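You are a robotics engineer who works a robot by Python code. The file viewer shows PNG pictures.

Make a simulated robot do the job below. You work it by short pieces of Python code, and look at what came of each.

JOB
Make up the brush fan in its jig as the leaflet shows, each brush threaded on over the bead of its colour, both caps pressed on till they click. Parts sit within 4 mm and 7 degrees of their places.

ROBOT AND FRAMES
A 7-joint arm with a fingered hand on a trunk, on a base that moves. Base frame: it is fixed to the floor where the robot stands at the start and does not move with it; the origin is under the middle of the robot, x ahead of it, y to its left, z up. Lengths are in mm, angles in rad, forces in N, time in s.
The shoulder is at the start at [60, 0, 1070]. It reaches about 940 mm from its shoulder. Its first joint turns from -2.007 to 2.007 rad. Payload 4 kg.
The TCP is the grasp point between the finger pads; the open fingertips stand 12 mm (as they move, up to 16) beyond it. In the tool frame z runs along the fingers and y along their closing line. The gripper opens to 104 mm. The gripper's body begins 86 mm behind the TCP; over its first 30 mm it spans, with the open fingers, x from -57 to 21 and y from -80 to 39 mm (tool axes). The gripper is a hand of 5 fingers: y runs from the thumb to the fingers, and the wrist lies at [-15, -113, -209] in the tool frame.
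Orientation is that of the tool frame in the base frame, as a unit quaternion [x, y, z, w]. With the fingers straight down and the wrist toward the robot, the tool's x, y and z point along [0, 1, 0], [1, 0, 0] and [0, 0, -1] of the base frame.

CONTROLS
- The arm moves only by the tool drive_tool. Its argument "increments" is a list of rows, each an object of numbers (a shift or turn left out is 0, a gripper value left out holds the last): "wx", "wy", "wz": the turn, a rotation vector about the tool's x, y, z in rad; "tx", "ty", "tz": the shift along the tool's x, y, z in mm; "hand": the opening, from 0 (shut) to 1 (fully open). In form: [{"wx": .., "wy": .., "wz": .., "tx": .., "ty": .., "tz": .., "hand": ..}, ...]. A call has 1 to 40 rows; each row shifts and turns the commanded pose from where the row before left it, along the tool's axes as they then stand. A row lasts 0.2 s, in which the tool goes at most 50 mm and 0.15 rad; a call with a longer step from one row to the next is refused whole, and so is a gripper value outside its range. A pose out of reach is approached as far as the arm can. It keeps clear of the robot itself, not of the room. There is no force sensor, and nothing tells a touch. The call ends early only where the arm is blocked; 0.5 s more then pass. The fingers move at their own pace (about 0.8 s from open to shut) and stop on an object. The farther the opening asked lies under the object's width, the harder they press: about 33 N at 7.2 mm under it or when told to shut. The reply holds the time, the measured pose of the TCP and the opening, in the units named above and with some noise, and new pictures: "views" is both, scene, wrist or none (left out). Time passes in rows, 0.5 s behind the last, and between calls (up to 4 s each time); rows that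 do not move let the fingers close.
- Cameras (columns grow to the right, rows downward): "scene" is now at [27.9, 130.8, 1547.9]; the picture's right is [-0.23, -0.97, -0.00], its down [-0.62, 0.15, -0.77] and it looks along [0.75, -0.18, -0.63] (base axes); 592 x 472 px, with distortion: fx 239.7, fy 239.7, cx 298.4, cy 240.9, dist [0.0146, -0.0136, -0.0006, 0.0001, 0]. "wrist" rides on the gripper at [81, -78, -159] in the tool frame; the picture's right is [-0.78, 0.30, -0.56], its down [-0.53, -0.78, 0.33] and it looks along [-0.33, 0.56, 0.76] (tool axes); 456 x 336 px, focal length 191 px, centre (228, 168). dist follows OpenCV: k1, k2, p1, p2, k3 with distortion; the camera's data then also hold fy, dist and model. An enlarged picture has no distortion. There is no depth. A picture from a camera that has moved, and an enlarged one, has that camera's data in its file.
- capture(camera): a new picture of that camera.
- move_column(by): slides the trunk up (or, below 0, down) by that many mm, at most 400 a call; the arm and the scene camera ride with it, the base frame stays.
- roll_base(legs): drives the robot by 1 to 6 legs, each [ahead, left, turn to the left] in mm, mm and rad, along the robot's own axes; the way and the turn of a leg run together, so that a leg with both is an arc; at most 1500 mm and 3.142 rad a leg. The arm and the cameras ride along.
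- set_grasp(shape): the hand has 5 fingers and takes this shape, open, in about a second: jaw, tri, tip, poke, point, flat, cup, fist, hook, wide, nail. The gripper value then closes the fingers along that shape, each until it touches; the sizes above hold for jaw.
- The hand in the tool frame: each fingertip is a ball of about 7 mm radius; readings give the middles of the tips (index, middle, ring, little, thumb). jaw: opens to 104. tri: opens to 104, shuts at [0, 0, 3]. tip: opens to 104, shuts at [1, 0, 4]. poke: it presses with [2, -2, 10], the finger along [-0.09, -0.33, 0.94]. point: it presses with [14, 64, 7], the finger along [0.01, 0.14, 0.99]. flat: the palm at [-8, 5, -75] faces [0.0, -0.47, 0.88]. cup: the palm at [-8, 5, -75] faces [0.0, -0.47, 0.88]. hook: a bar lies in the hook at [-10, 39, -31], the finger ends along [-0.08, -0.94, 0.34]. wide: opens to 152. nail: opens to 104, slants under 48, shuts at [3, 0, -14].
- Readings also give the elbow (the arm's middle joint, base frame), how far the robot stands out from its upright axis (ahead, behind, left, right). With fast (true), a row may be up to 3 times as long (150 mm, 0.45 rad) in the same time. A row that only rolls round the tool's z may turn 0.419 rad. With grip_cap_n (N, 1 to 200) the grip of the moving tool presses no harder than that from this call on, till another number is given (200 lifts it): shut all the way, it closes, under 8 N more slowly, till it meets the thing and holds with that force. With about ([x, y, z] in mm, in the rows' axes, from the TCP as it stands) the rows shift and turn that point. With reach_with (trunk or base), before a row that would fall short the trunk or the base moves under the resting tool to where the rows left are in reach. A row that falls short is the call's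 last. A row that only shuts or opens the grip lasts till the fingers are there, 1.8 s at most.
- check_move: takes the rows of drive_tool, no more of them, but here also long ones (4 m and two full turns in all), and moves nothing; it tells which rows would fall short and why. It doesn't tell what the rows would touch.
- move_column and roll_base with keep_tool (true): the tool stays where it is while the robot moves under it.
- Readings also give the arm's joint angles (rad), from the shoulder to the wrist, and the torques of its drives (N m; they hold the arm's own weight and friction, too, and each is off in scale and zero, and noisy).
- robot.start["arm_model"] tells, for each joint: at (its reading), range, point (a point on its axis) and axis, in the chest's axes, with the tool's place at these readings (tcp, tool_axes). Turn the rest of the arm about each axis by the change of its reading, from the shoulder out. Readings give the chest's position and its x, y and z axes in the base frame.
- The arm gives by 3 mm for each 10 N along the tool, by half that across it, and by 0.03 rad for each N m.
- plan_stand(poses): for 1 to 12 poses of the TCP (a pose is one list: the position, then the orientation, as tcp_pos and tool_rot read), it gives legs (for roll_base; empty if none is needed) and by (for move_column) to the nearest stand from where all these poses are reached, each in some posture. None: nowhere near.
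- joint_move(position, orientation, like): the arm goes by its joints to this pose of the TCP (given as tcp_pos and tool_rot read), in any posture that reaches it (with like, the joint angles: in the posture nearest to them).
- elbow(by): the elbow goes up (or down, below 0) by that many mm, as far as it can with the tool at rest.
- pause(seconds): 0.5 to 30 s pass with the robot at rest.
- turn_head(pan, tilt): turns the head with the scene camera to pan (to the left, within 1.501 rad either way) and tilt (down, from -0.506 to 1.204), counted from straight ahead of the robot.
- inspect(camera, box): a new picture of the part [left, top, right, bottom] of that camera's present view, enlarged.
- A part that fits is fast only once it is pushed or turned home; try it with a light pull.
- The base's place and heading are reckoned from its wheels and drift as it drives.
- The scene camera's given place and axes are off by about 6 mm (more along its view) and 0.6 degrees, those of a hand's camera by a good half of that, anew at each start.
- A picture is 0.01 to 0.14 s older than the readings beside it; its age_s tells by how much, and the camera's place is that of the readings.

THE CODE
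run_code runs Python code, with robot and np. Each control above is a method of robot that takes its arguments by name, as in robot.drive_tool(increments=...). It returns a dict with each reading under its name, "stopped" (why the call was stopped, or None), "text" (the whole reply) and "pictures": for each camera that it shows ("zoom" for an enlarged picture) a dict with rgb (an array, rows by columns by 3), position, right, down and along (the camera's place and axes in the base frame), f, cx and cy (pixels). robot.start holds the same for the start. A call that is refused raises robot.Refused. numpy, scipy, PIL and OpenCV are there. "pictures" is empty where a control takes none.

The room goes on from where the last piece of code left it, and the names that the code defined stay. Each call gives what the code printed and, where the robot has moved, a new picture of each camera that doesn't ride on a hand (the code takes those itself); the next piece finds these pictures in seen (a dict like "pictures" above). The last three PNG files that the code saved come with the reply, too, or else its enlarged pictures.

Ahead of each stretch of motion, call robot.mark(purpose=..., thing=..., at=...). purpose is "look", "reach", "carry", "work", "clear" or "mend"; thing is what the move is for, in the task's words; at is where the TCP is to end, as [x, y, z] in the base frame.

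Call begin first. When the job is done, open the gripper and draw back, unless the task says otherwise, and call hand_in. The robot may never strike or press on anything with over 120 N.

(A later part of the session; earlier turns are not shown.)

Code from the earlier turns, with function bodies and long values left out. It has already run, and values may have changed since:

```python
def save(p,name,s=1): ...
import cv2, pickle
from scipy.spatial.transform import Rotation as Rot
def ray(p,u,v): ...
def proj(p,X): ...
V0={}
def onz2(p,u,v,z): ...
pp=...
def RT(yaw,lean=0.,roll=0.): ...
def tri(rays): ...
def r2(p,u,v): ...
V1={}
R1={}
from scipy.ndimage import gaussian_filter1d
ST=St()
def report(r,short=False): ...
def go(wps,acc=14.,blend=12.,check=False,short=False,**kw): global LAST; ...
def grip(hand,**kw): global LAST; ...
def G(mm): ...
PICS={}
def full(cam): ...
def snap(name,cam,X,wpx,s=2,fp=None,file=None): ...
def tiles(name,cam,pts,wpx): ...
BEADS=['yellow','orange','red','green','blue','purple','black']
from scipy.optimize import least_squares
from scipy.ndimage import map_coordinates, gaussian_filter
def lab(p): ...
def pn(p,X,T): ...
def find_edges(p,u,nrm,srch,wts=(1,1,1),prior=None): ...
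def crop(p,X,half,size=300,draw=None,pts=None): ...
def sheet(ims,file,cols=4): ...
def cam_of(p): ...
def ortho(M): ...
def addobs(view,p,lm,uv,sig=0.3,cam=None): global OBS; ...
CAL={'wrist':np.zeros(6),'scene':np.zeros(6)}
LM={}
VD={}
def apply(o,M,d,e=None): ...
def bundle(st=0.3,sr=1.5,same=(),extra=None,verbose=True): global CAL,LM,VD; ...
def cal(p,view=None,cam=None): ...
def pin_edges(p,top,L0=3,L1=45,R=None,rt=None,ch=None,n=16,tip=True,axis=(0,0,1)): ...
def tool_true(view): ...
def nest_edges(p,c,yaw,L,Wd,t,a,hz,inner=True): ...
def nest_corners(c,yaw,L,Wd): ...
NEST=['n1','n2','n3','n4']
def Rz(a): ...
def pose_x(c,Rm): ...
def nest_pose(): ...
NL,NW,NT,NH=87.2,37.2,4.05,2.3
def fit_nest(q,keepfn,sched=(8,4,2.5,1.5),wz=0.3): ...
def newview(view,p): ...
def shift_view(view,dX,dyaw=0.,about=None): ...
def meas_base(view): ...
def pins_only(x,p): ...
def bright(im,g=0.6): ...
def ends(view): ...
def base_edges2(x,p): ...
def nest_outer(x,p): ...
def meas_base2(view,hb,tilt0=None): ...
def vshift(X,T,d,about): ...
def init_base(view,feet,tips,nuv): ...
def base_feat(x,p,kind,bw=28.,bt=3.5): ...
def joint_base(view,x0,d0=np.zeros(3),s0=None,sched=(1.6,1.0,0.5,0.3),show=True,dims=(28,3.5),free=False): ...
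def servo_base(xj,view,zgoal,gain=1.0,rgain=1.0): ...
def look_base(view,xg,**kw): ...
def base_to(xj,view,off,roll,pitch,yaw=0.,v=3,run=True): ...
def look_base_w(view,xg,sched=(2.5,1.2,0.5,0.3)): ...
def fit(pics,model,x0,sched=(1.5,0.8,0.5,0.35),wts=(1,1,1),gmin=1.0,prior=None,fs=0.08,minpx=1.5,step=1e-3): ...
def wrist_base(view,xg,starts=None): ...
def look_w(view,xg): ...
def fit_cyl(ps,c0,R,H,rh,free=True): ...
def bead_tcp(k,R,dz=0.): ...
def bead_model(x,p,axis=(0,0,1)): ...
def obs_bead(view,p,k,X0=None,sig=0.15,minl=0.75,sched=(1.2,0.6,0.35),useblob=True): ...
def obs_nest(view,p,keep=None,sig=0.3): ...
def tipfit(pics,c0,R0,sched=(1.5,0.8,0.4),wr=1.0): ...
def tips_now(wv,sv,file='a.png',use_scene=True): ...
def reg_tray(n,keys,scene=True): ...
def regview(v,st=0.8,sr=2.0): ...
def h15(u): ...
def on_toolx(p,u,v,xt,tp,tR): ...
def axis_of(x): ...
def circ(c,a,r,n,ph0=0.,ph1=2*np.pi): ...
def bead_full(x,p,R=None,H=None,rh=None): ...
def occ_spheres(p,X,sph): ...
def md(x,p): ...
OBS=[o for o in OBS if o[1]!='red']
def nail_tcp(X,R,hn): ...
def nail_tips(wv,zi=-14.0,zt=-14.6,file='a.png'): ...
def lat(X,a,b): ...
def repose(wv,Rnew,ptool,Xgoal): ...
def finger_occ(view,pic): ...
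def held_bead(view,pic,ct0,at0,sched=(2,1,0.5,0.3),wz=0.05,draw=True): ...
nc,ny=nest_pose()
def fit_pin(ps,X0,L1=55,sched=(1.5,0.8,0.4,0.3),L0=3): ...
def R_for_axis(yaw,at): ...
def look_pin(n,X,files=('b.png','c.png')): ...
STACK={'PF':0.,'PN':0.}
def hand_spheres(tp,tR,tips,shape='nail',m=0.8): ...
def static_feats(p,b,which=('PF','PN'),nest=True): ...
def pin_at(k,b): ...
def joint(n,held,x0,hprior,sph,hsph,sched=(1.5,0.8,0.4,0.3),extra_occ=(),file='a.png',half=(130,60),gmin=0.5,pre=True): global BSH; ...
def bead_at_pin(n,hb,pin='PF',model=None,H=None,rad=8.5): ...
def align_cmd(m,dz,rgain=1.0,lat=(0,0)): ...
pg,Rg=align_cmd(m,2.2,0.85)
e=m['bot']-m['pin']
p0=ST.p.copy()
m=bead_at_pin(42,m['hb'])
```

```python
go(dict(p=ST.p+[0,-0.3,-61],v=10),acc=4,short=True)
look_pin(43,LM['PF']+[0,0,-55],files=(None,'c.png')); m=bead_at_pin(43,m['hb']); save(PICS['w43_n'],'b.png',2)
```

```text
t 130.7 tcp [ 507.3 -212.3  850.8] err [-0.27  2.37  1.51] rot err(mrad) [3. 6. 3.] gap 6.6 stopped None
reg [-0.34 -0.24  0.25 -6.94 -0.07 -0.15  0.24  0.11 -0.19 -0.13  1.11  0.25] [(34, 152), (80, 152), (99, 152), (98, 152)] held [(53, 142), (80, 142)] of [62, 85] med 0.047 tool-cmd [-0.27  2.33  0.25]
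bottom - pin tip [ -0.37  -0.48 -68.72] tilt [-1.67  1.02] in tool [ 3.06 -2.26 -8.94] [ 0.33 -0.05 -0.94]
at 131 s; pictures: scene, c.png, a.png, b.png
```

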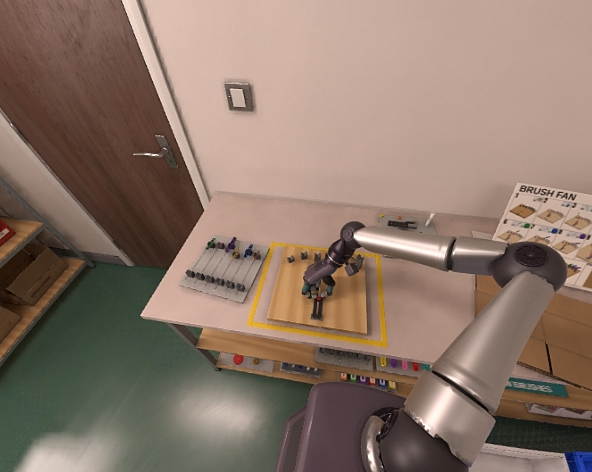

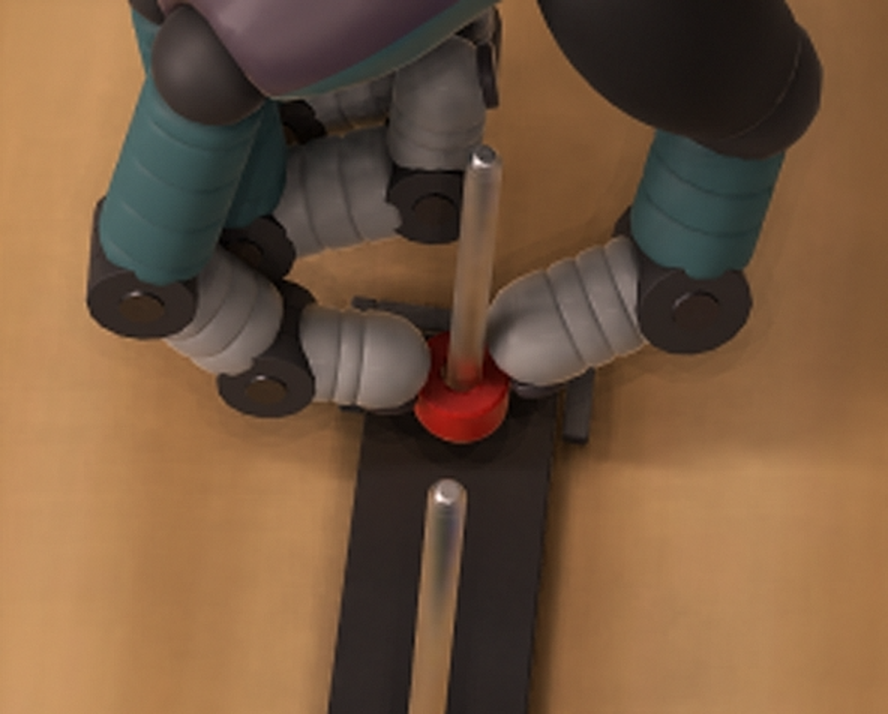

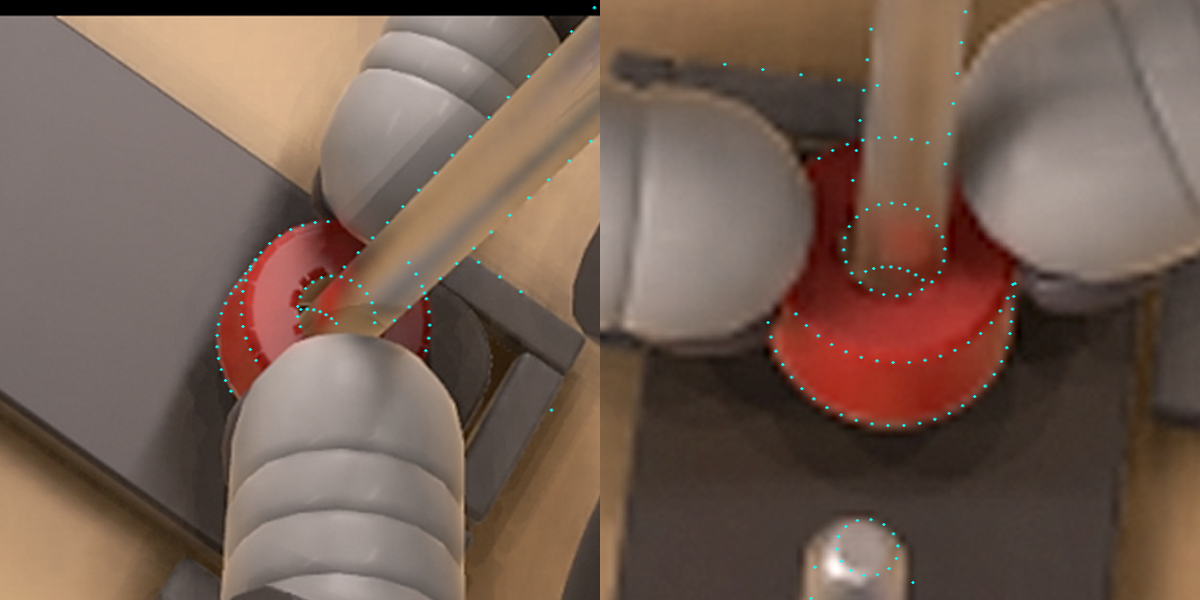

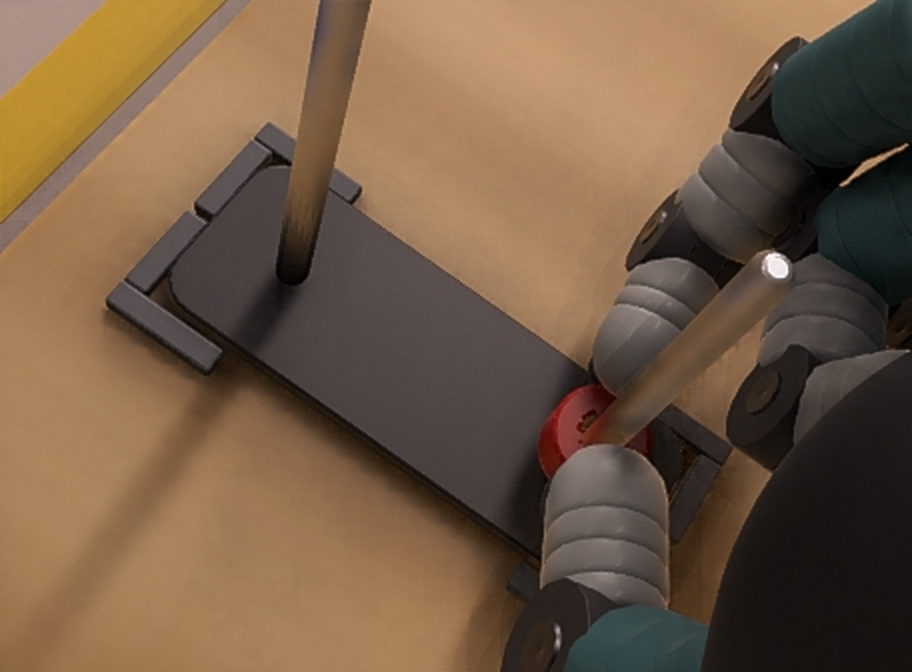

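```python
robot.mark(purpose='clear',thing='red bead',at=[507,-212,940])
grip(G(22))
snap('s44_n','scene',nc+[0,0,20],50,file='c.png',s=1.5)
# register the start view (taken before the roll) on beads and nest
o0,M0=cam_of(V0['parts']); M0=ortho(M0)
L0=dict(LM); L0['red']=np.array([973.38,-494.93,836.9]); pts=[]
for k in BEADS:
    q=V0['parts']; X=onz2(q,*pp[k][:2],R1[k][2]); x,inf=fit([q],bead_model,X,sched=(1.5,0.8,0.4),prior=lambda x:(x[2]-X[2])*0.5); pts.append((q,proj(q,x),L0[k]))
q=V0['jignear']; c=np.mean([onz2(q,*uv,849) for uv in [(437,312),(544,279),(591,541),(702,504)]],0)
x,inf=fit([q],lambda x,p:nest_edges(p,x[:3],x[3],NL,NW,NT,18,NH),np.r_[c,0.1],sched=(1.5,0.8,0.4),prior=lambda x:(x[2]-c[2])*0.01); print(x,inf['per'])
for k,X in nest_corners(x[:3],x[3],NL,NW).items(): pts.append((q,proj(q,X),LM[k]))
def c0(p,e):
    o,M=apply(o0,M0,CAL['scene']); q=dict(p); M=Rz(e[3]*1e-3)@Rot.from_rotvec(np.r_[e[4:6],0]*1e-3).as_matrix()@M; q.update(position=o+e[:3],right=M[:,0],down=M[:,1],along=M[:,2]); return q
s=least_squares(lambda e:np.r_[np.concatenate([(proj(c0(p,e),X)-uv)/0.2 for p,uv,X in pts]),e[:2]/15,e[2]/0.7,e[3]/15,e[4:6]/1.0],np.zeros(6)); E0=s.x; print(E0,np.sqrt((s.fun[:-6]**2).mean()))
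V1['rack']['cam']='scene'; V1['jigfar']['cam']='scene'
k0=c0(V0['rack'],E0); k1=cal(V1['rack'],'s1')
BRUSH={}
for nm,(e0,t0,b0,e1,t1,b1) in dict(green=((193,813),(190,214),(192,373),(109,647),(477,123),(383,264)),red=((341,787),(313,209),(318,305),(229,680),(577,160),(521,249)),purple=((485,760),(429,121),(446,310),(350,714),(727,118),(617,298)),yellow=((628,734),(561,215),(578,350),(474,749),(768,256),(694,384)),blue=((769,708),(668,119),(695,279),(600,785),(926,202),(838,360)),orange=((907,683),(791,142),(817,260),(729,822),(1016,270),(955,390))).items():
    e=tri([r2(k0,*e0),r2(k1,*e1)]); t=tri([r2(k0,*t0),r2(k1,*t1)]); b=tri([r2(k0,*b0),r2(k1,*b1)]); d=t[0]-e[0]
    BRUSH[nm]=dict(eye=e[0],tip=t[0],b=b[0]); print(nm,e,t,'len',np.linalg.norm(d).round(1),'bristle from',np.linalg.norm(b[0]-e[0]).round(1),'heading',np.degrees(np.arctan2(d[1],d[0])).round(2))
print('rack top',tri([r2(k0,112,890),r2(k1,46,683)]),tri([r2(k0,999,727),r2(k1,815,903)]),tri([r2(k0,847,92),r2(k1,1136,242)]))
j0=c0(V0['jigfar'],E0); j1=cal(V1['jigfar'],'s1')
VB={}
for nm,(a,b,c,d) in dict(red=((310,462),(198,308),None,None),orange=((411,373),(354,258),None,None),yellow=((548,334),(511,273),None,None),green=((640,250),(667,225),None,None),blue=((780,209),(839,238),None,None),purple=((937,198),(1004,296),None,None)).items():
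    X,e=tri([r2(j0,*a),r2(j1,*b)]); VB[nm]=X; d=X-LM['PF']; print(nm,X,e,'r',np.hypot(*d[:2]).round(1),'ang',np.degrees(np.arctan2(d[1],d[0])-ny).round(2))
```

```text
t 132.1 tcp [ 507.1 -211.9  851.1] err [-0.47  2.77  1.81] rot err(mrad) [3. 6. 3.] gap 22.0 stopped None
   tips [2.7, 18.7, -13.0] [1.9, -19.1, -14.9] q [0.478, 1.22, 1.21, 1.738, -0.572, 1.03, -0.956] chest [125.0, -423.7, 1069.4]
[ 484.91 -227.66  837.11    0.1 ] [(88, 88)]
[-0.06  3.42  0.29  2.88 -0.41  0.33] 0.733451482498705
green (array([453.74, 236.32, 845.05]), [0.11, 0.11]) (array([656.06, 230.21, 847.4 ]), [0.32, 0.32]) len 202.4 bristle from 143.8 heading -1.73
red (array([452.71, 198.1 , 845.1 ]), [0.17, 0.17]) (array([650.82, 192.57, 846.03]), [0.17, 0.17]) len 198.2 bristle from 161.5 heading -1.6
purple (array([451.76, 160.24, 845.27]), [0.13, 0.13]) (array([678.93, 153.49, 846.8 ]), [0.02, 0.02]) len 227.3 bristle from 152.0 heading -1.7
yellow (array([450.72, 122.14, 845.35]), [0.18, 0.18]) (array([629.69, 116.7 , 847.09]), [0.37, 0.37]) len 179.1 bristle from 128.9 heading -1.74
blue (array([449.55,  84.  , 845.67]), [0.14, 0.14]) (array([662.38,  77.79, 846.84]), [0.04, 0.04]) len 212.9 bristle from 148.5 heading -1.67
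orange (array([448.74,  46.08, 845.12]), [0.08, 0.08]) (array([644.35,  40.65, 846.27]), [0.1, 0.1]) len 195.7 bristle from 148.2 heading -1.59
rack top (array([447.52, 260.37, 826.11]), [0.47, 0.47]) (array([441.37,  21.84, 825.66]), [0.07, 0.07]) (array([678.37,  15.63, 827.46]), [0.26, 0.26])
red [628.62 -89.13 849.96] [0.58, 0.58] r 173.9 ang 39.99
orange [ 652.43 -130.67  857.81] [0.29, 0.29] r 166.8 ang 24.02
yellow [ 652.87 -177.79  865.39] [0.06, 0.06] r 149.2 ang 8.1
green [ 676.68 -218.95  872.61] [0.1, 0.1] r 168.4 ang -7.68
blue [ 676.74 -268.14  881.87] [0.42, 0.42] r 176.6 ang -23.85
purple [ 659.19 -315.02  893.02] [0.43, 0.43] r 181.1 ang -39.87
at 132 s; pictures: scene, c.png
```

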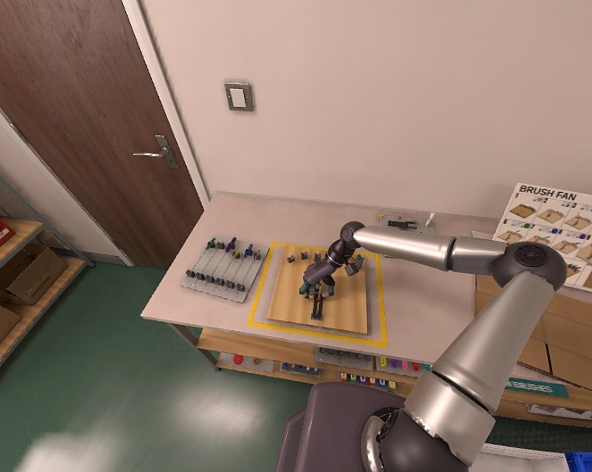

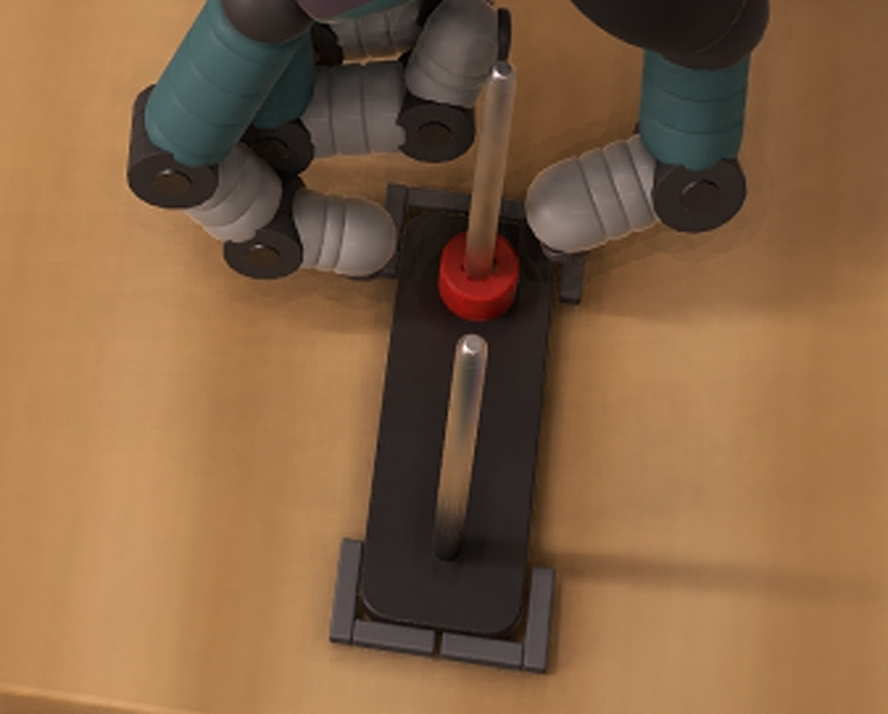

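```python
STACK['PF']=8.
for b in BRUSH.values():
    for k in b: b[k]=b[k]+[0,0,2.5]
def brush_dir(b): d=b['tip']-b['eye']; return d/np.linalg.norm(d)
b=BRUSH['red']; gp=b['eye']+brush_dir(b)*110; yb_=np.degrees(np.arctan2(*brush_dir(b)[[1,0]])); print(gp,yb_)
robot.mark(purpose='reach',thing='red brush',at=list(gp.round()))
path=[dict(p=ST.p+[2,0,60],v=25),dict(p=ST.p+[12,10,105],v=30),dict(p=[545,60,945],R=RT(92,5)),dict(p=gp+[0,-3,50],R=RT(yb_+90),v=35)]
go(path,acc=12,blend=12)
r=robot.set_grasp(shape='tri'); LAST=r; ST.hand=1.0; report(r); print(r['fingertips'])
save(full('wrist'),'a.png',2); snap('s45_n','scene',nc+[0,0,35],98,file='b.png',s=1)
```

```text
[562.67 195.03 848.12] -1.5972253330781425
t 136.0 tcp [559.9 193.7 900.7] err [-2.77  1.67  2.58] rot err(mrad) [ 0. 10.  8.] gap 21.7 stopped None
   tips [2.7, 18.7, -13.0] [1.9, -19.1, -14.9] q [-0.546, 1.253, 0.984, 0.859, -0.672, 0.768, -0.431] chest [125.3, -421.5, 1070.9]
t 136.9 tcp [560.  193.8 900.8] err [-2.67  1.77  2.68] rot err(mrad) [2. 8. 8.] gap 93.4 stopped None
   tips [8.1, 58.5, 2.1] [0.8, -58.4, 2.2] q [-0.546, 1.253, 0.984, 0.859, -0.672, 0.766, -0.431] chest [125.3, -421.7, 1070.9]
[[8.1, 58.5, 2.1], [-9.3, 54.0, 3.6], [-25.0, -6.9, -55.0], [-36.5, -8.3, -61.9], [0.8, -58.4, 2.2]]
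at 137 s; pictures: scene, a.png, b.png
```

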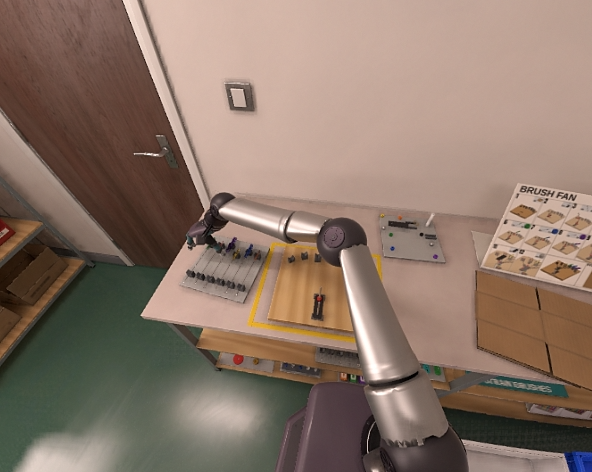

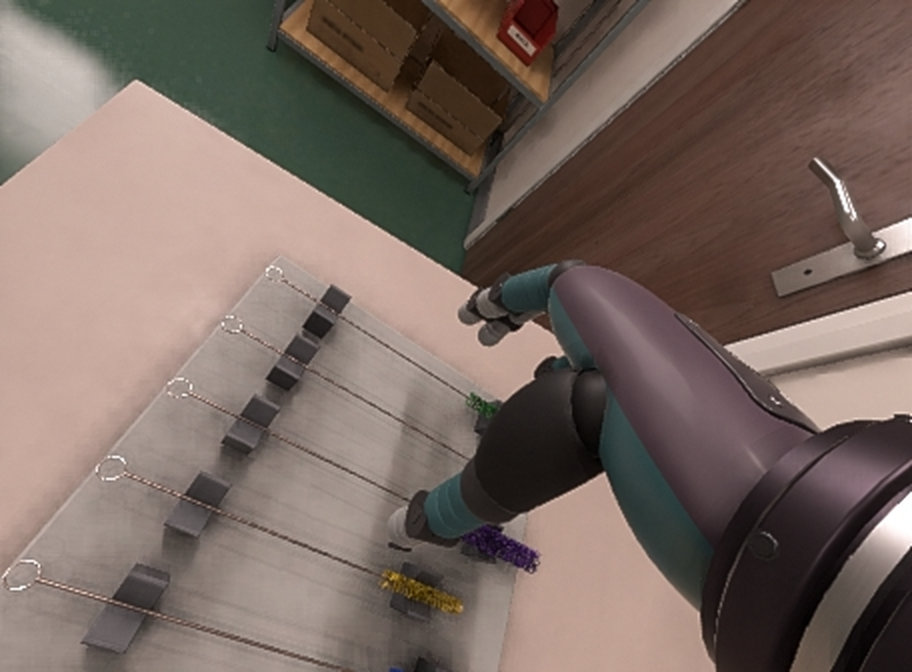

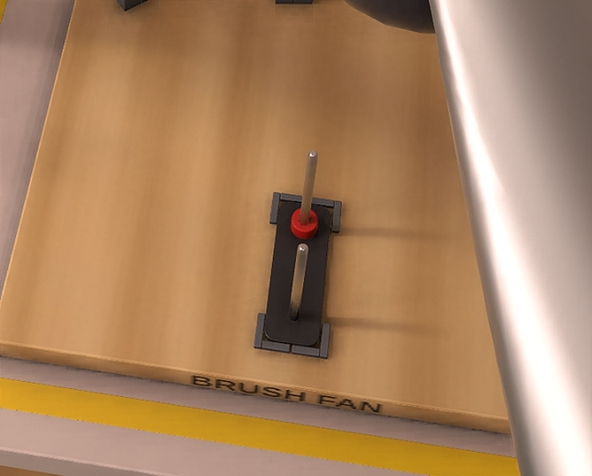

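```python
NAMES=['red','orange','yellow','green','blue','purple']
tiles('w45','wrist',{k:BRUSH[k]['eye']+[8,0,0] for k in NAMES},76); newview('w45',PICS['w45_full'])
snap('s45_r','scene',[500,150,847],98); newview('s45',PICS['s45_r'])
ims=[crop(PICS['w45_'+k],BRUSH[k]['eye']+[5,0,0],70,400) for k in ('red','purple','yellow')]+[crop(PICS['s45_r'],BRUSH[k]['eye']+[5,0,0],25,400) for k in ('red','purple','yellow')]
sheet(ims,'a.png',3); save(PICS['s45_r'],'b.png',2)
```

```text
at 137 s; pictures: a.png, b.png
```

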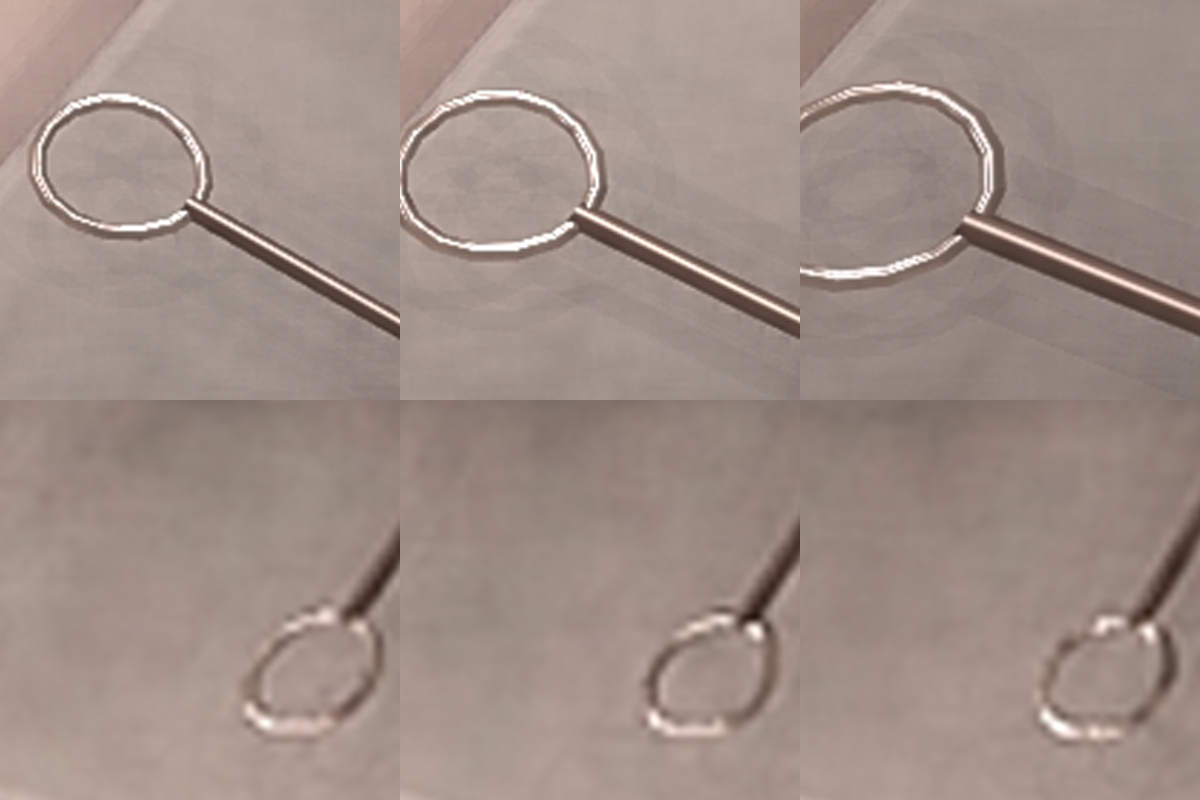

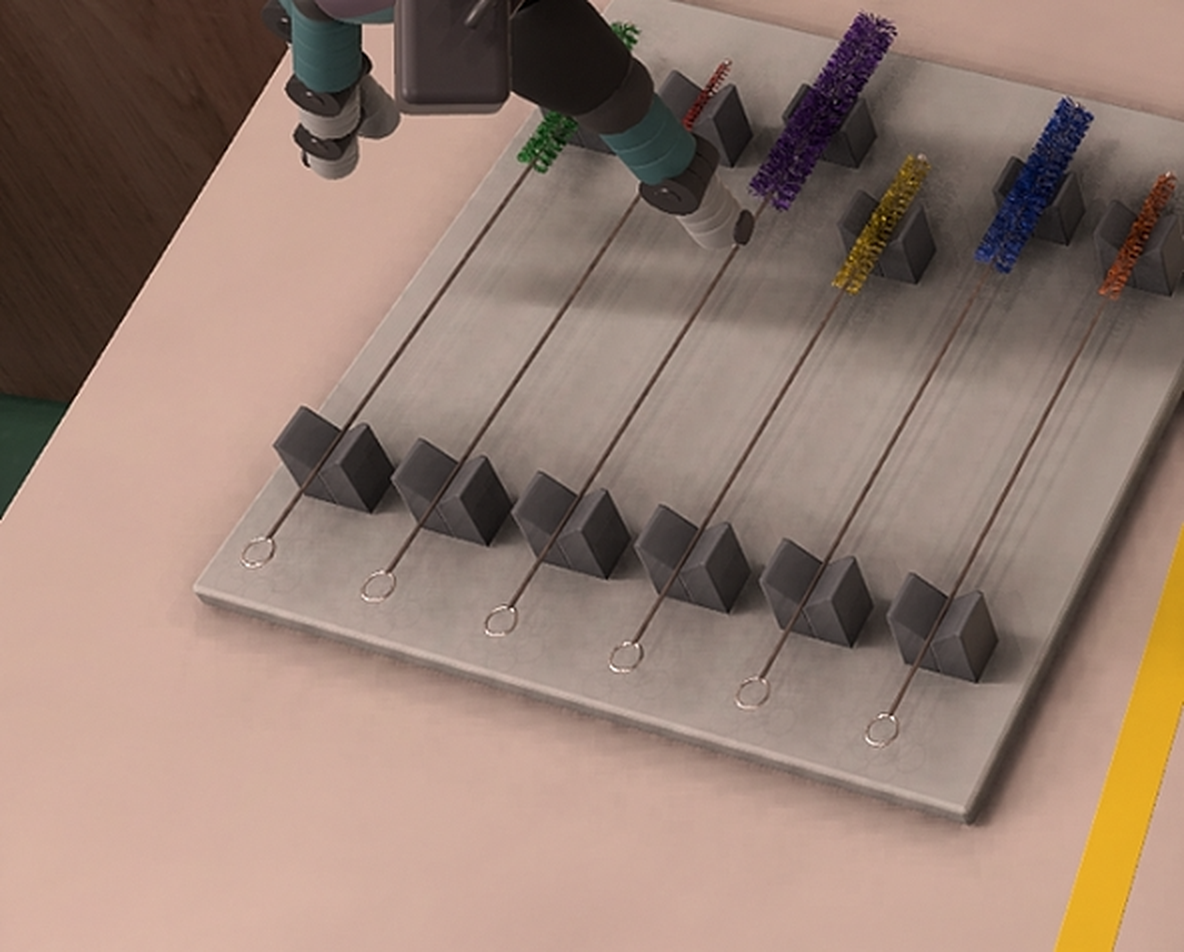

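```python
def find_ridges(p,u,nrm,srch,hw):
    L=lab(p); hw=float(hw); g0=hw+1.6; g1=hw+3.4; S=srch+g1+0.5; s=np.arange(-S,S+0.01,0.25); tg=np.stack([-nrm[:,1],nrm[:,0]],1); prof=0
    for tt in (-1,0,1):
        pts=u[:,None,:]+s[None,:,None]*nrm[:,None,:]+tt*0.8*tg[:,None,:]
        prof=prof+np.stack([map_coordinates(L[...,k],[pts[...,1],pts[...,0]],order=1,mode='nearest') for k in range(3)],-1)/3
    idx=np.where(np.abs(s)<=srch)[0]; a0=int(round(g0*4)); a1=int(round(g1*4)); w=int(round((hw+0.6)*4)); ker=np.cos(np.linspace(-1,1,2*w+1)*np.pi/2*0.75); ker/=ker.sum()
    cs=np.concatenate([np.zeros((len(u),1,3)),np.cumsum(prof,1)],1); resp=np.zeros((len(u),len(idx)))
    for j,i in enumerate(idx):
        l=(cs[:,i-a0+1]-cs[:,i-a1])/(a1-a0+1); r=(cs[:,i+a1+1]-cs[:,i+a0])/(a1-a0+1); seg=prof[:,i-w:i+w+1]
        dev=np.minimum(np.linalg.norm(seg-l[:,None],axis=2),np.linalg.norm(seg-r[:,None],axis=2)); dev=14*np.tanh(dev/14)
        resp[:,j]=dev@ker-0.35*np.minimum(np.linalg.norm(l-r,axis=1),14)
    resp=gaussian_filter1d(resp,1.5,axis=1,mode='nearest'); ss=s[idx]; sc=np.maximum(resp,0)*np.exp(-0.5*(ss/(srch*1.3))**2)
    loc=np.zeros_like(resp,bool); loc[:,1:-1]=(resp[:,1:-1]>=resp[:,:-2])&(resp[:,1:-1]>=resp[:,2:]); sc=np.where(loc,sc,0); i=sc.argmax(1); k=np.arange(len(u))
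    Hh,Ww=L.shape[:2]; inside=(u[:,0]>4)&(u[:,0]<Ww-5)&(u[:,1]>4)&(u[:,1]<Hh-5)
    return u+ss[i][:,None]*nrm,np.where((sc[k,i]>0)&inside,resp[k,i],0)/2.5
def fit(pics,model,x0,sched=(1.5,0.8,0.5,0.35),wts=(1,1,1),gmin=1.0,prior=None,fs=0.08,minpx=1.5,step=1e-3):
    x=np.array(x0,float)
    for srch in sched:
        obs=[]
        for p in pics:
            m=model(x,p); u,nr=pn(p,m[0],m[1]); dep=(m[0]-p['position'])@p['along']; sc=p['f']/np.mean(dep); sp=max(srch*sc,minpx)
            e,st=find_edges(p,u,nr,sp,wts,prior=sp*1.2)
            if len(m)>3:
                for hw in np.unique(m[3][m[3]>0]):
                    k=m[3]==hw; e[k],st[k]=find_ridges(p,u[k],nr[k],sp,hw*p['f']/np.mean(dep[k]))
            g=p.get('gmin',gmin); wv=np.clip(st/(3*g),0,1)*(st>g)
            if len(m)>2 and m[2].dtype==float: wv=wv*m[2]
            if 'mask' in p: wv=wv*p['mask'](e)
            obs.append((e,nr,wv*min(1,sc/4)**0.5,sc))
        def raw(x): return [((np.atleast_2d(proj(p,model(x,p)[0]))-e)*nr).sum(1)/sc for p,(e,nr,wv,sc) in zip(pics,obs)]
        w0=np.concatenate([ob[2] for ob in obs]); nobs=len(w0)
        def res(x): return np.r_[np.concatenate(raw(x)),np.atleast_1d(prior(x)) if prior else []]
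        for outer in range(2):
            r0=res(x); Jm=np.stack([(res(x+np.eye(len(x))[i]*step*0.1)-r0)/(step*0.1) for i in range(len(x))],1); dx=np.zeros(len(x))
            for k,c in enumerate(np.geomspace(max(srch,fs),max(fs,srch/5),8) if outer==0 else [max(fs,srch/5)]*4):
                r=r0+Jm@dx; w=np.ones(len(r)); w[:nobs]=w0/np.sqrt(1+(r[:nobs]/c)**2)
                A=Jm*w[:,None]; dx=np.linalg.solve(A.T@A+1e-9*np.eye(len(x)),-A.T@(r0*w))
            x=x+dx
    rr=raw(x); per=[(int(((np.abs(r)<max(0.15,0.5/ob[3]))&(ob[2]>0)).sum()),len(r)) for r,ob in zip(rr,obs)]
    al=np.concatenate([r[ob[2]>0] for r,ob in zip(rr,obs)])
    info=dict(med=float(np.median(np.abs(al))) if len(al) else 9,per=per,inl=sum(a for a,b in per),n=sum(b for a,b in per),obs=obs,score=float(sum((ob[2]*np.exp(-0.5*(r/max(0.12,0.4/ob[3]))**2)).sum() for r,ob in zip(rr,obs))))
    try: info['sd']=np.sqrt(np.diag(np.linalg.inv(A.T@A)))*0.1
    except Exception: info['sd']=None
    return x,info
ER=4.7; EW=0.4; WW=0.65
def brushR(x): return Rot.from_euler('ZYX',[x[3],-x[4],x[5]]).as_matrix()   # heading, pitch (head up), roll
def brush_model(x,p,segs=((7,22,8),),er=None,ne=36):
    Rm=brushR(x); c=np.array(x[:3]); er=er or ER; t=np.linspace(0.3,2*np.pi-0.3,ne)
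    X=[c+er*(np.outer(np.cos(t),Rm[:,0])+np.outer(np.sin(t),Rm[:,1]))]; T=[np.outer(-np.sin(t),Rm[:,0])+np.outer(np.cos(t),Rm[:,1])]; hw=[np.full(ne,EW)]
    for a,b_,n in segs: X.append(c+np.outer(np.linspace(a,b_,n),Rm[:,0])); T.append(np.tile(Rm[:,0],(n,1))); hw.append(np.full(n,WW))
    X,T,hw=np.vstack(X),np.vstack(T),np.concatenate(hw); return X,T,np.ones(len(X)),hw
def search_xy(p,model,x0,rng=7,stp=1.0):
    """coarse search over shifts across the line of sight, by ridge strength"""
    L=lab(p)[...,0]; sc=p['f']/((np.array(x0[:3])-p['position'])@p['along']); s=max(0.8,0.45*sc)
    key='_rid%.1f'%s
    if key not in p:
        L3=lab(p); p[key]=gaussian_filter(np.minimum(np.linalg.norm(L3-np.stack([cv2.medianBlur(np.ascontiguousarray(np.clip(L3[...,k]*2+(0 if k==0 else 128),0,255).astype(np.uint8)),int(s*3)*2+3).astype(np.float32) for k in range(3)],-1)/2+np.array([0,64,64]),axis=2),12),s*0.8)
    m=model(x0,p); u=np.atleast_2d(proj(p,m[0]))[m[2]>0]; g=np.arange(-rng,rng+1e-6,0.3)*sc; du,dv=np.meshgrid(g,g)
    S=map_coordinates(p[key],[u[None,None,:,1]+dv[...,None],u[None,None,:,0]+du[...,None]],order=1,mode='constant').mean(2); i=np.unravel_index(S.argmax(),S.shape)
    x=np.array(x0,float); o,d=ray(p,*(proj(p,x[:3])+[du[i],dv[i]])); x[:3]=o+d*np.linalg.norm(x[:3]-o); return x,S.max()
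ims=[]
for k in NAMES:
    for v,p in (('w45',PICS.get('w45_'+k)),('s45',PICS['s45_r']),('s1',V1['rack'])):
        if p is None: continue
        q=cal(p,v); e=BRUSH[k]['eye']; x0=np.r_[e,np.radians(-1.65),0,0,ER]; md=lambda x,p:brush_model(x,p,er=x[6])
        x1,sc=search_xy(q,md,x0)
        x,inf=fit([q],md,x1,sched=(1,0.6,0.4),prior=lambda x:np.r_[(x[2]-e[2])*1,x[4]*30,x[5]*0.3]); print(k,v,x[:3],np.degrees(x[3:6]),round(x[6],2),inf['per'])
        if inf['inl']>28: addobs(v,p,'eye_'+k,proj(q,x[:3]),0.25)
        if k in('red','yellow'): ims.append(crop(q,x[:3]+[4,0,0],80 if v[0]=='w' else 25,400,draw=md(x,q)[0]))
sheet(ims,'a.png',3)
```

```text
red w45 [454.05 196.66 847.6 ] [-1.77 -0.01 -4.98] 4.29 [(39, 44)]
red s45 [451.72 196.51 847.6 ] [ -1.92   0.   -10.33] 4.48 [(34, 44)]
red s1 [451.73 196.81 847.6 ] [-2.47  0.   -6.57] 4.34 [(25, 44)]
orange s45 [447.76  44.75 847.62] [ -2.02  -0.   -11.52] 4.42 [(31, 44)]
orange s1 [447.67  45.2  847.62] [-2.25  0.   -7.8 ] 4.22 [(22, 44)]
yellow w45 [451.98 120.9  847.85] [ -1.58  -0.01 -10.55] 4.24 [(40, 44)]
yellow s45 [449.55 120.53 847.85] [-1.73  0.   -8.51] 4.34 [(37, 44)]
yellow s1 [449.77 120.72 847.85] [-1.92  0.01 -7.84] 4.33 [(33, 44)]
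green w45 [454.88 234.47 847.55] [-1.64 -0.01 -8.03] 4.49 [(38, 44)]
green s45 [452.59 234.56 847.55] [-2.3   0.   -8.78] 4.37 [(29, 44)]
green s1 [452.74 234.58 847.55] [-1.9   0.   -7.45] 4.39 [(30, 44)]
blue w45 [451.05  83.12 848.17] [-1.65 -0.01 10.86] 4.27 [(33, 44)]
blue s45 [448.46  82.41 848.17] [ -1.63  -0.01 -12.28] 4.42 [(31, 44)]
blue s1 [448.31  82.61 848.17] [-1.93 -0.   -8.92] 4.18 [(34, 44)]
purple w45 [453.01 158.77 847.77] [-1.67 -0.   -4.72] 4.26 [(39, 44)]
purple s45 [450.55 158.53 847.77] [-1.65  0.01 -8.37] 4.36 [(32, 44)]
purple s1 [450.75 158.76 847.77] [-2.74  0.01 -5.8 ] 4.3 [(34, 44)]
at 137 s; pictures: a.png
```

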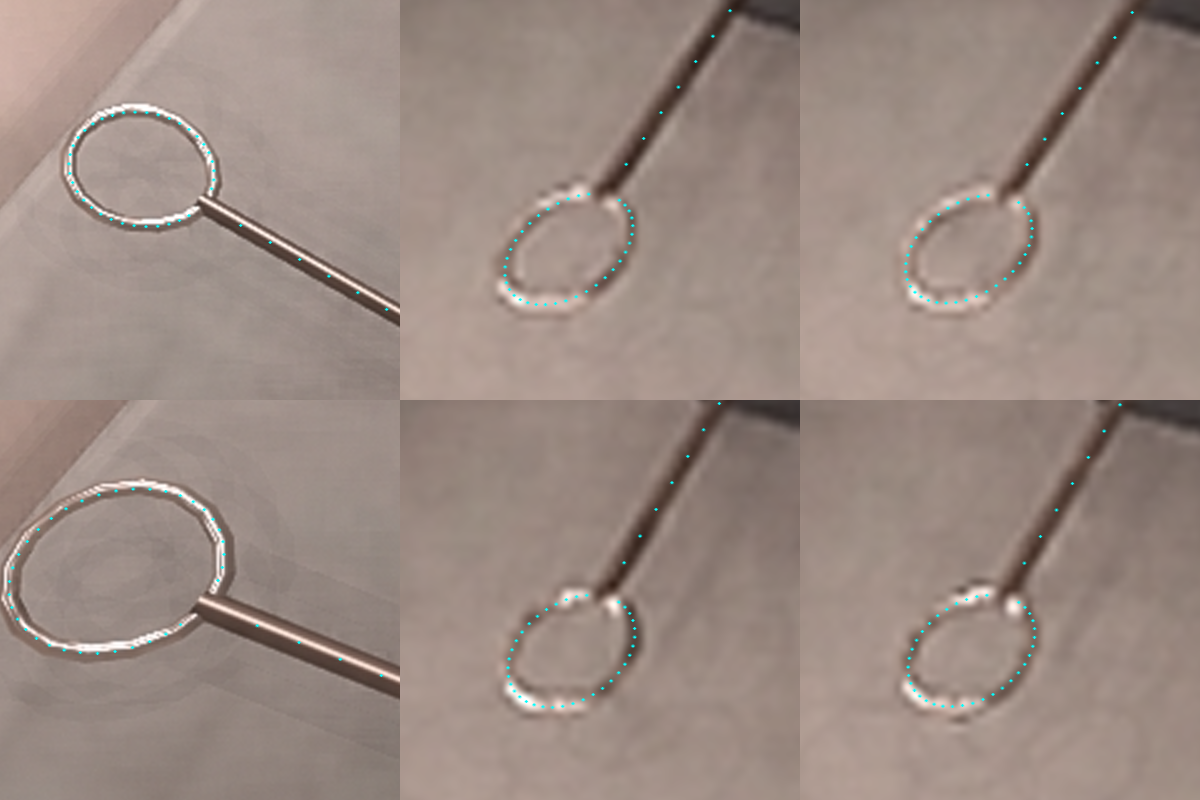

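```python
ER=4.4
print(obs_nest('s45',PICS['s45_n']))
print(obs_nest('w39',PICS['w39_n'],keep=lambda q,X:(X[:,0]<470)|(X[:,1]<-228)))
for k in NAMES: LM['eye_'+k]=BRUSH[k]['eye'].copy()
EYES=['eye_'+k for k in NAMES]
SAME=[([b for b in BEADS if b!='red'],0.05),(['pin1top','pin2top'],0.05),(NEST,0.03),(EYES,0.15)]
old={k:LM[k].copy() for k in LM}
bundle(0.7,2.0,same=SAME,verbose=False)
print(CAL,VD['w45'],VD['s45']); print({k:(LM[k]-old[k]).round(2).tolist() for k in LM}); print([LM[k] for k in EYES])
```

```text
(array([ 484.78, -217.27,  840.61,    0.11]), [(44, 44)])
(array([ 482.42, -215.11,  834.95,    0.1 ]), [(25, 28)])
{'wrist': array([-0.57,  0.59,  0.85,  1.12,  1.58, -1.43]), 'scene': array([-2.25, -6.87, -7.44, -5.15, -4.8 , -1.12])} [-1.06  0.56 -0.22  0.38  0.33 -1.08] [-0.06  0.09  0.04  0.3   0.22 -0.92]
{'black': [0.38, -0.03, 1.26], 'blue': [0.36, 0.14, 1.25], 'green': [0.41, 0.08, 1.26], 'orange': [0.49, -0.04, 1.28], 'purple': [0.24, 0.04, 1.27], 'red': [0.0, 0.0, 0.0], 'yellow': [0.53, 0.02, 1.26], 'pin1top': [0.34, 0.09, 1.3], 'pin2top': [0.28, 0.11, 1.3], 'n1': [-0.03, 0.37, 1.71], 'n2': [-0.09, 0.41, 1.71], 'n3': [0.1, 0.52, 1.71], 'n4': [0.05, 0.57, 1.71], 'PF': [0.0, 0.0, 0.0], 'PN': [0.0, 0.0, 0.0], 'eye_red': [0.06, -0.48, 0.47], 'eye_orange': [0.0, 0.0, 0.0], 'eye_yellow': [-0.17, -0.51, 0.28], 'eye_green': [-0.07, -0.78, 0.51], 'eye_blue': [-0.06, -0.36, -0.11], 'eye_purple': [-0.12, -0.59, 0.3]}
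[array([452.77, 197.61, 848.07]), array([448.74,  46.08, 847.62]), array([450.55, 121.63, 848.13]), array([453.67, 235.53, 848.06]), array([449.49,  83.64, 848.06]), array([451.64, 159.65, 848.08])]
at 137 s; pictures: none, as the robot has not moved
```

```python
OBS=[o for o in OBS if o[0]!='w39']
for k in old: LM[k]=old[k].copy()
CAL={'wrist':np.array([-1.06,1.22,1.99,1.71,0.67,-1.36]),'scene':np.array([-1.16,-6.12,-6.57,-5.53,-5.83,-1.5])}
VD['w27']=np.array([-1.15,-0.37,0.09,-0.18,0.75,-0.4]); VD['s28']=np.array([-0.1,-0.13,0,0.29,0.08,0.06])
for k,nm in (('PF','w27_p1'),('PN','w27_p2')):
    for v,p in (('w27',PICS[nm]),('s28',PICS['s28_n'])):
        q=cal(p,v); x,inf=fit([q],lambda x,p:pin_edges(p,x,L1=30),LM[k],sched=(0.6,0.3),gmin=0.6,prior=lambda x:(x-LM[k])*0.1); addobs(v,p,k,proj(q,x),0.3)
SAME.append((['PF','PN'],0.05))
bundle(0.7,2.0,same=SAME,verbose=False)
print(CAL,VD['w45'],VD['s45']); print({k:(LM[k]-old[k]).round(2).tolist() for k in LM}); print([LM[k] for k in EYES])
ZTR=np.mean([LM[k][2] for k in BEADS if k!='red'])-8; nc,ny=nest_pose(); print(ZTR,nc)
```

```text
{'wrist': array([-0.69,  0.8 ,  2.05,  1.29,  1.5 , -1.19]), 'scene': array([-1.3 , -6.66, -6.38, -5.25, -5.21, -0.98])} [-0.6   0.   -0.39  0.1   0.03 -0.82] [-0.13  0.03  0.13  0.33  0.13 -0.83]
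{'black': [0.72, -0.28, 0.37], 'blue': [0.75, -0.2, 0.38], 'green': [0.77, -0.25, 0.38], 'orange': [0.79, -0.34, 0.39], 'purple': [0.65, -0.21, 0.37], 'red': [0.0, 0.0, 0.0], 'yellow': [0.83, -0.32, 0.38], 'pin1top': [0.69, -0.22, 0.4], 'pin2top': [0.66, -0.19, 0.4], 'n1': [0.57, -0.08, 0.81], 'n2': [0.54, -0.05, 0.81], 'n3': [0.67, -0.0, 0.81], 'n4': [0.64, 0.03, 0.81], 'PF': [0.43, -0.03, 0.87], 'PN': [0.57, -0.03, 0.78], 'eye_red': [0.89, -0.49, -1.03], 'eye_orange': [0.0, 0.0, 0.0], 'eye_yellow': [0.67, -0.61, -1.23], 'eye_green': [0.76, -0.75, -0.98], 'eye_blue': [0.79, -0.52, -1.62], 'eye_purple': [0.72, -0.64, -1.2]}
[array([453.6 , 197.61, 846.57]), array([448.74,  46.08, 847.62]), array([451.4 , 121.53, 846.62]), array([454.5 , 235.57, 846.56]), array([450.34,  83.48, 846.55]), array([452.49, 159.6 , 846.57])]
829.2850083016307 [ 484.7  -217.33  842.23]
at 137 s; pictures: none, as the robot has not moved
```

```python
HB_=np.radians(-1.66); BD=np.array([np.cos(HB_),np.sin(HB_),0])
tp,tR=tool_true('w45'); print(tp-ST.p,Rot.from_matrix(tR@ST.R.T).as_rotvec()*1000)
gp=LM['eye_red']+BD*110; Rg=Rot.from_rotvec([0,-0.006,-0.007]).as_matrix()@RT(90-1.66)
pg=repose('w45',Rg,[0,-0.5,3.3],gp)
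go([dict(p=pg+[0,0,24],R=Rg,hand=G(16),v=12),dict(p=pg,v=8)],acc=6,blend=3); print(LAST['fingertips'])
tiles('w46','wrist',{k:LM['eye_'+k]+[8,0,0] for k in NAMES if k!='orange'},76); newview('w46',PICS['w46_full'])
snap('w46_g','wrist',gp-BD*5,76,file='a.png'); snap('s46_g','scene',gp+[0,0,8],40,file='b.png',s=1.5); snap('s46_r','scene',[500,150,847],98); newview('s46',PICS['s46_r'])
```

```text
[-2.08  1.76  2.37] [2.75 2.69 8.45]
t 140.9 tcp [562.7 196.  851.7] err [-2.94  2.85  4.2 ] rot err(mrad) [2. 6. 8.] gap 15.6 stopped None
   tips [8.3, 15.3, 3.8] [1.0, -16.0, 2.9] q [-0.555, 1.323, 0.948, 0.862, -0.684, 0.684, -0.443] chest [125.4, -421.6, 1070.9]
[[8.3, 15.3, 3.8], [-8.6, 15.8, 3.4], [-25.7, -6.7, -56.5], [-37.2, -8.4, -61.7], [1.0, -16.0, 2.9]]
at 141 s; pictures: scene, a.png, b.png
```

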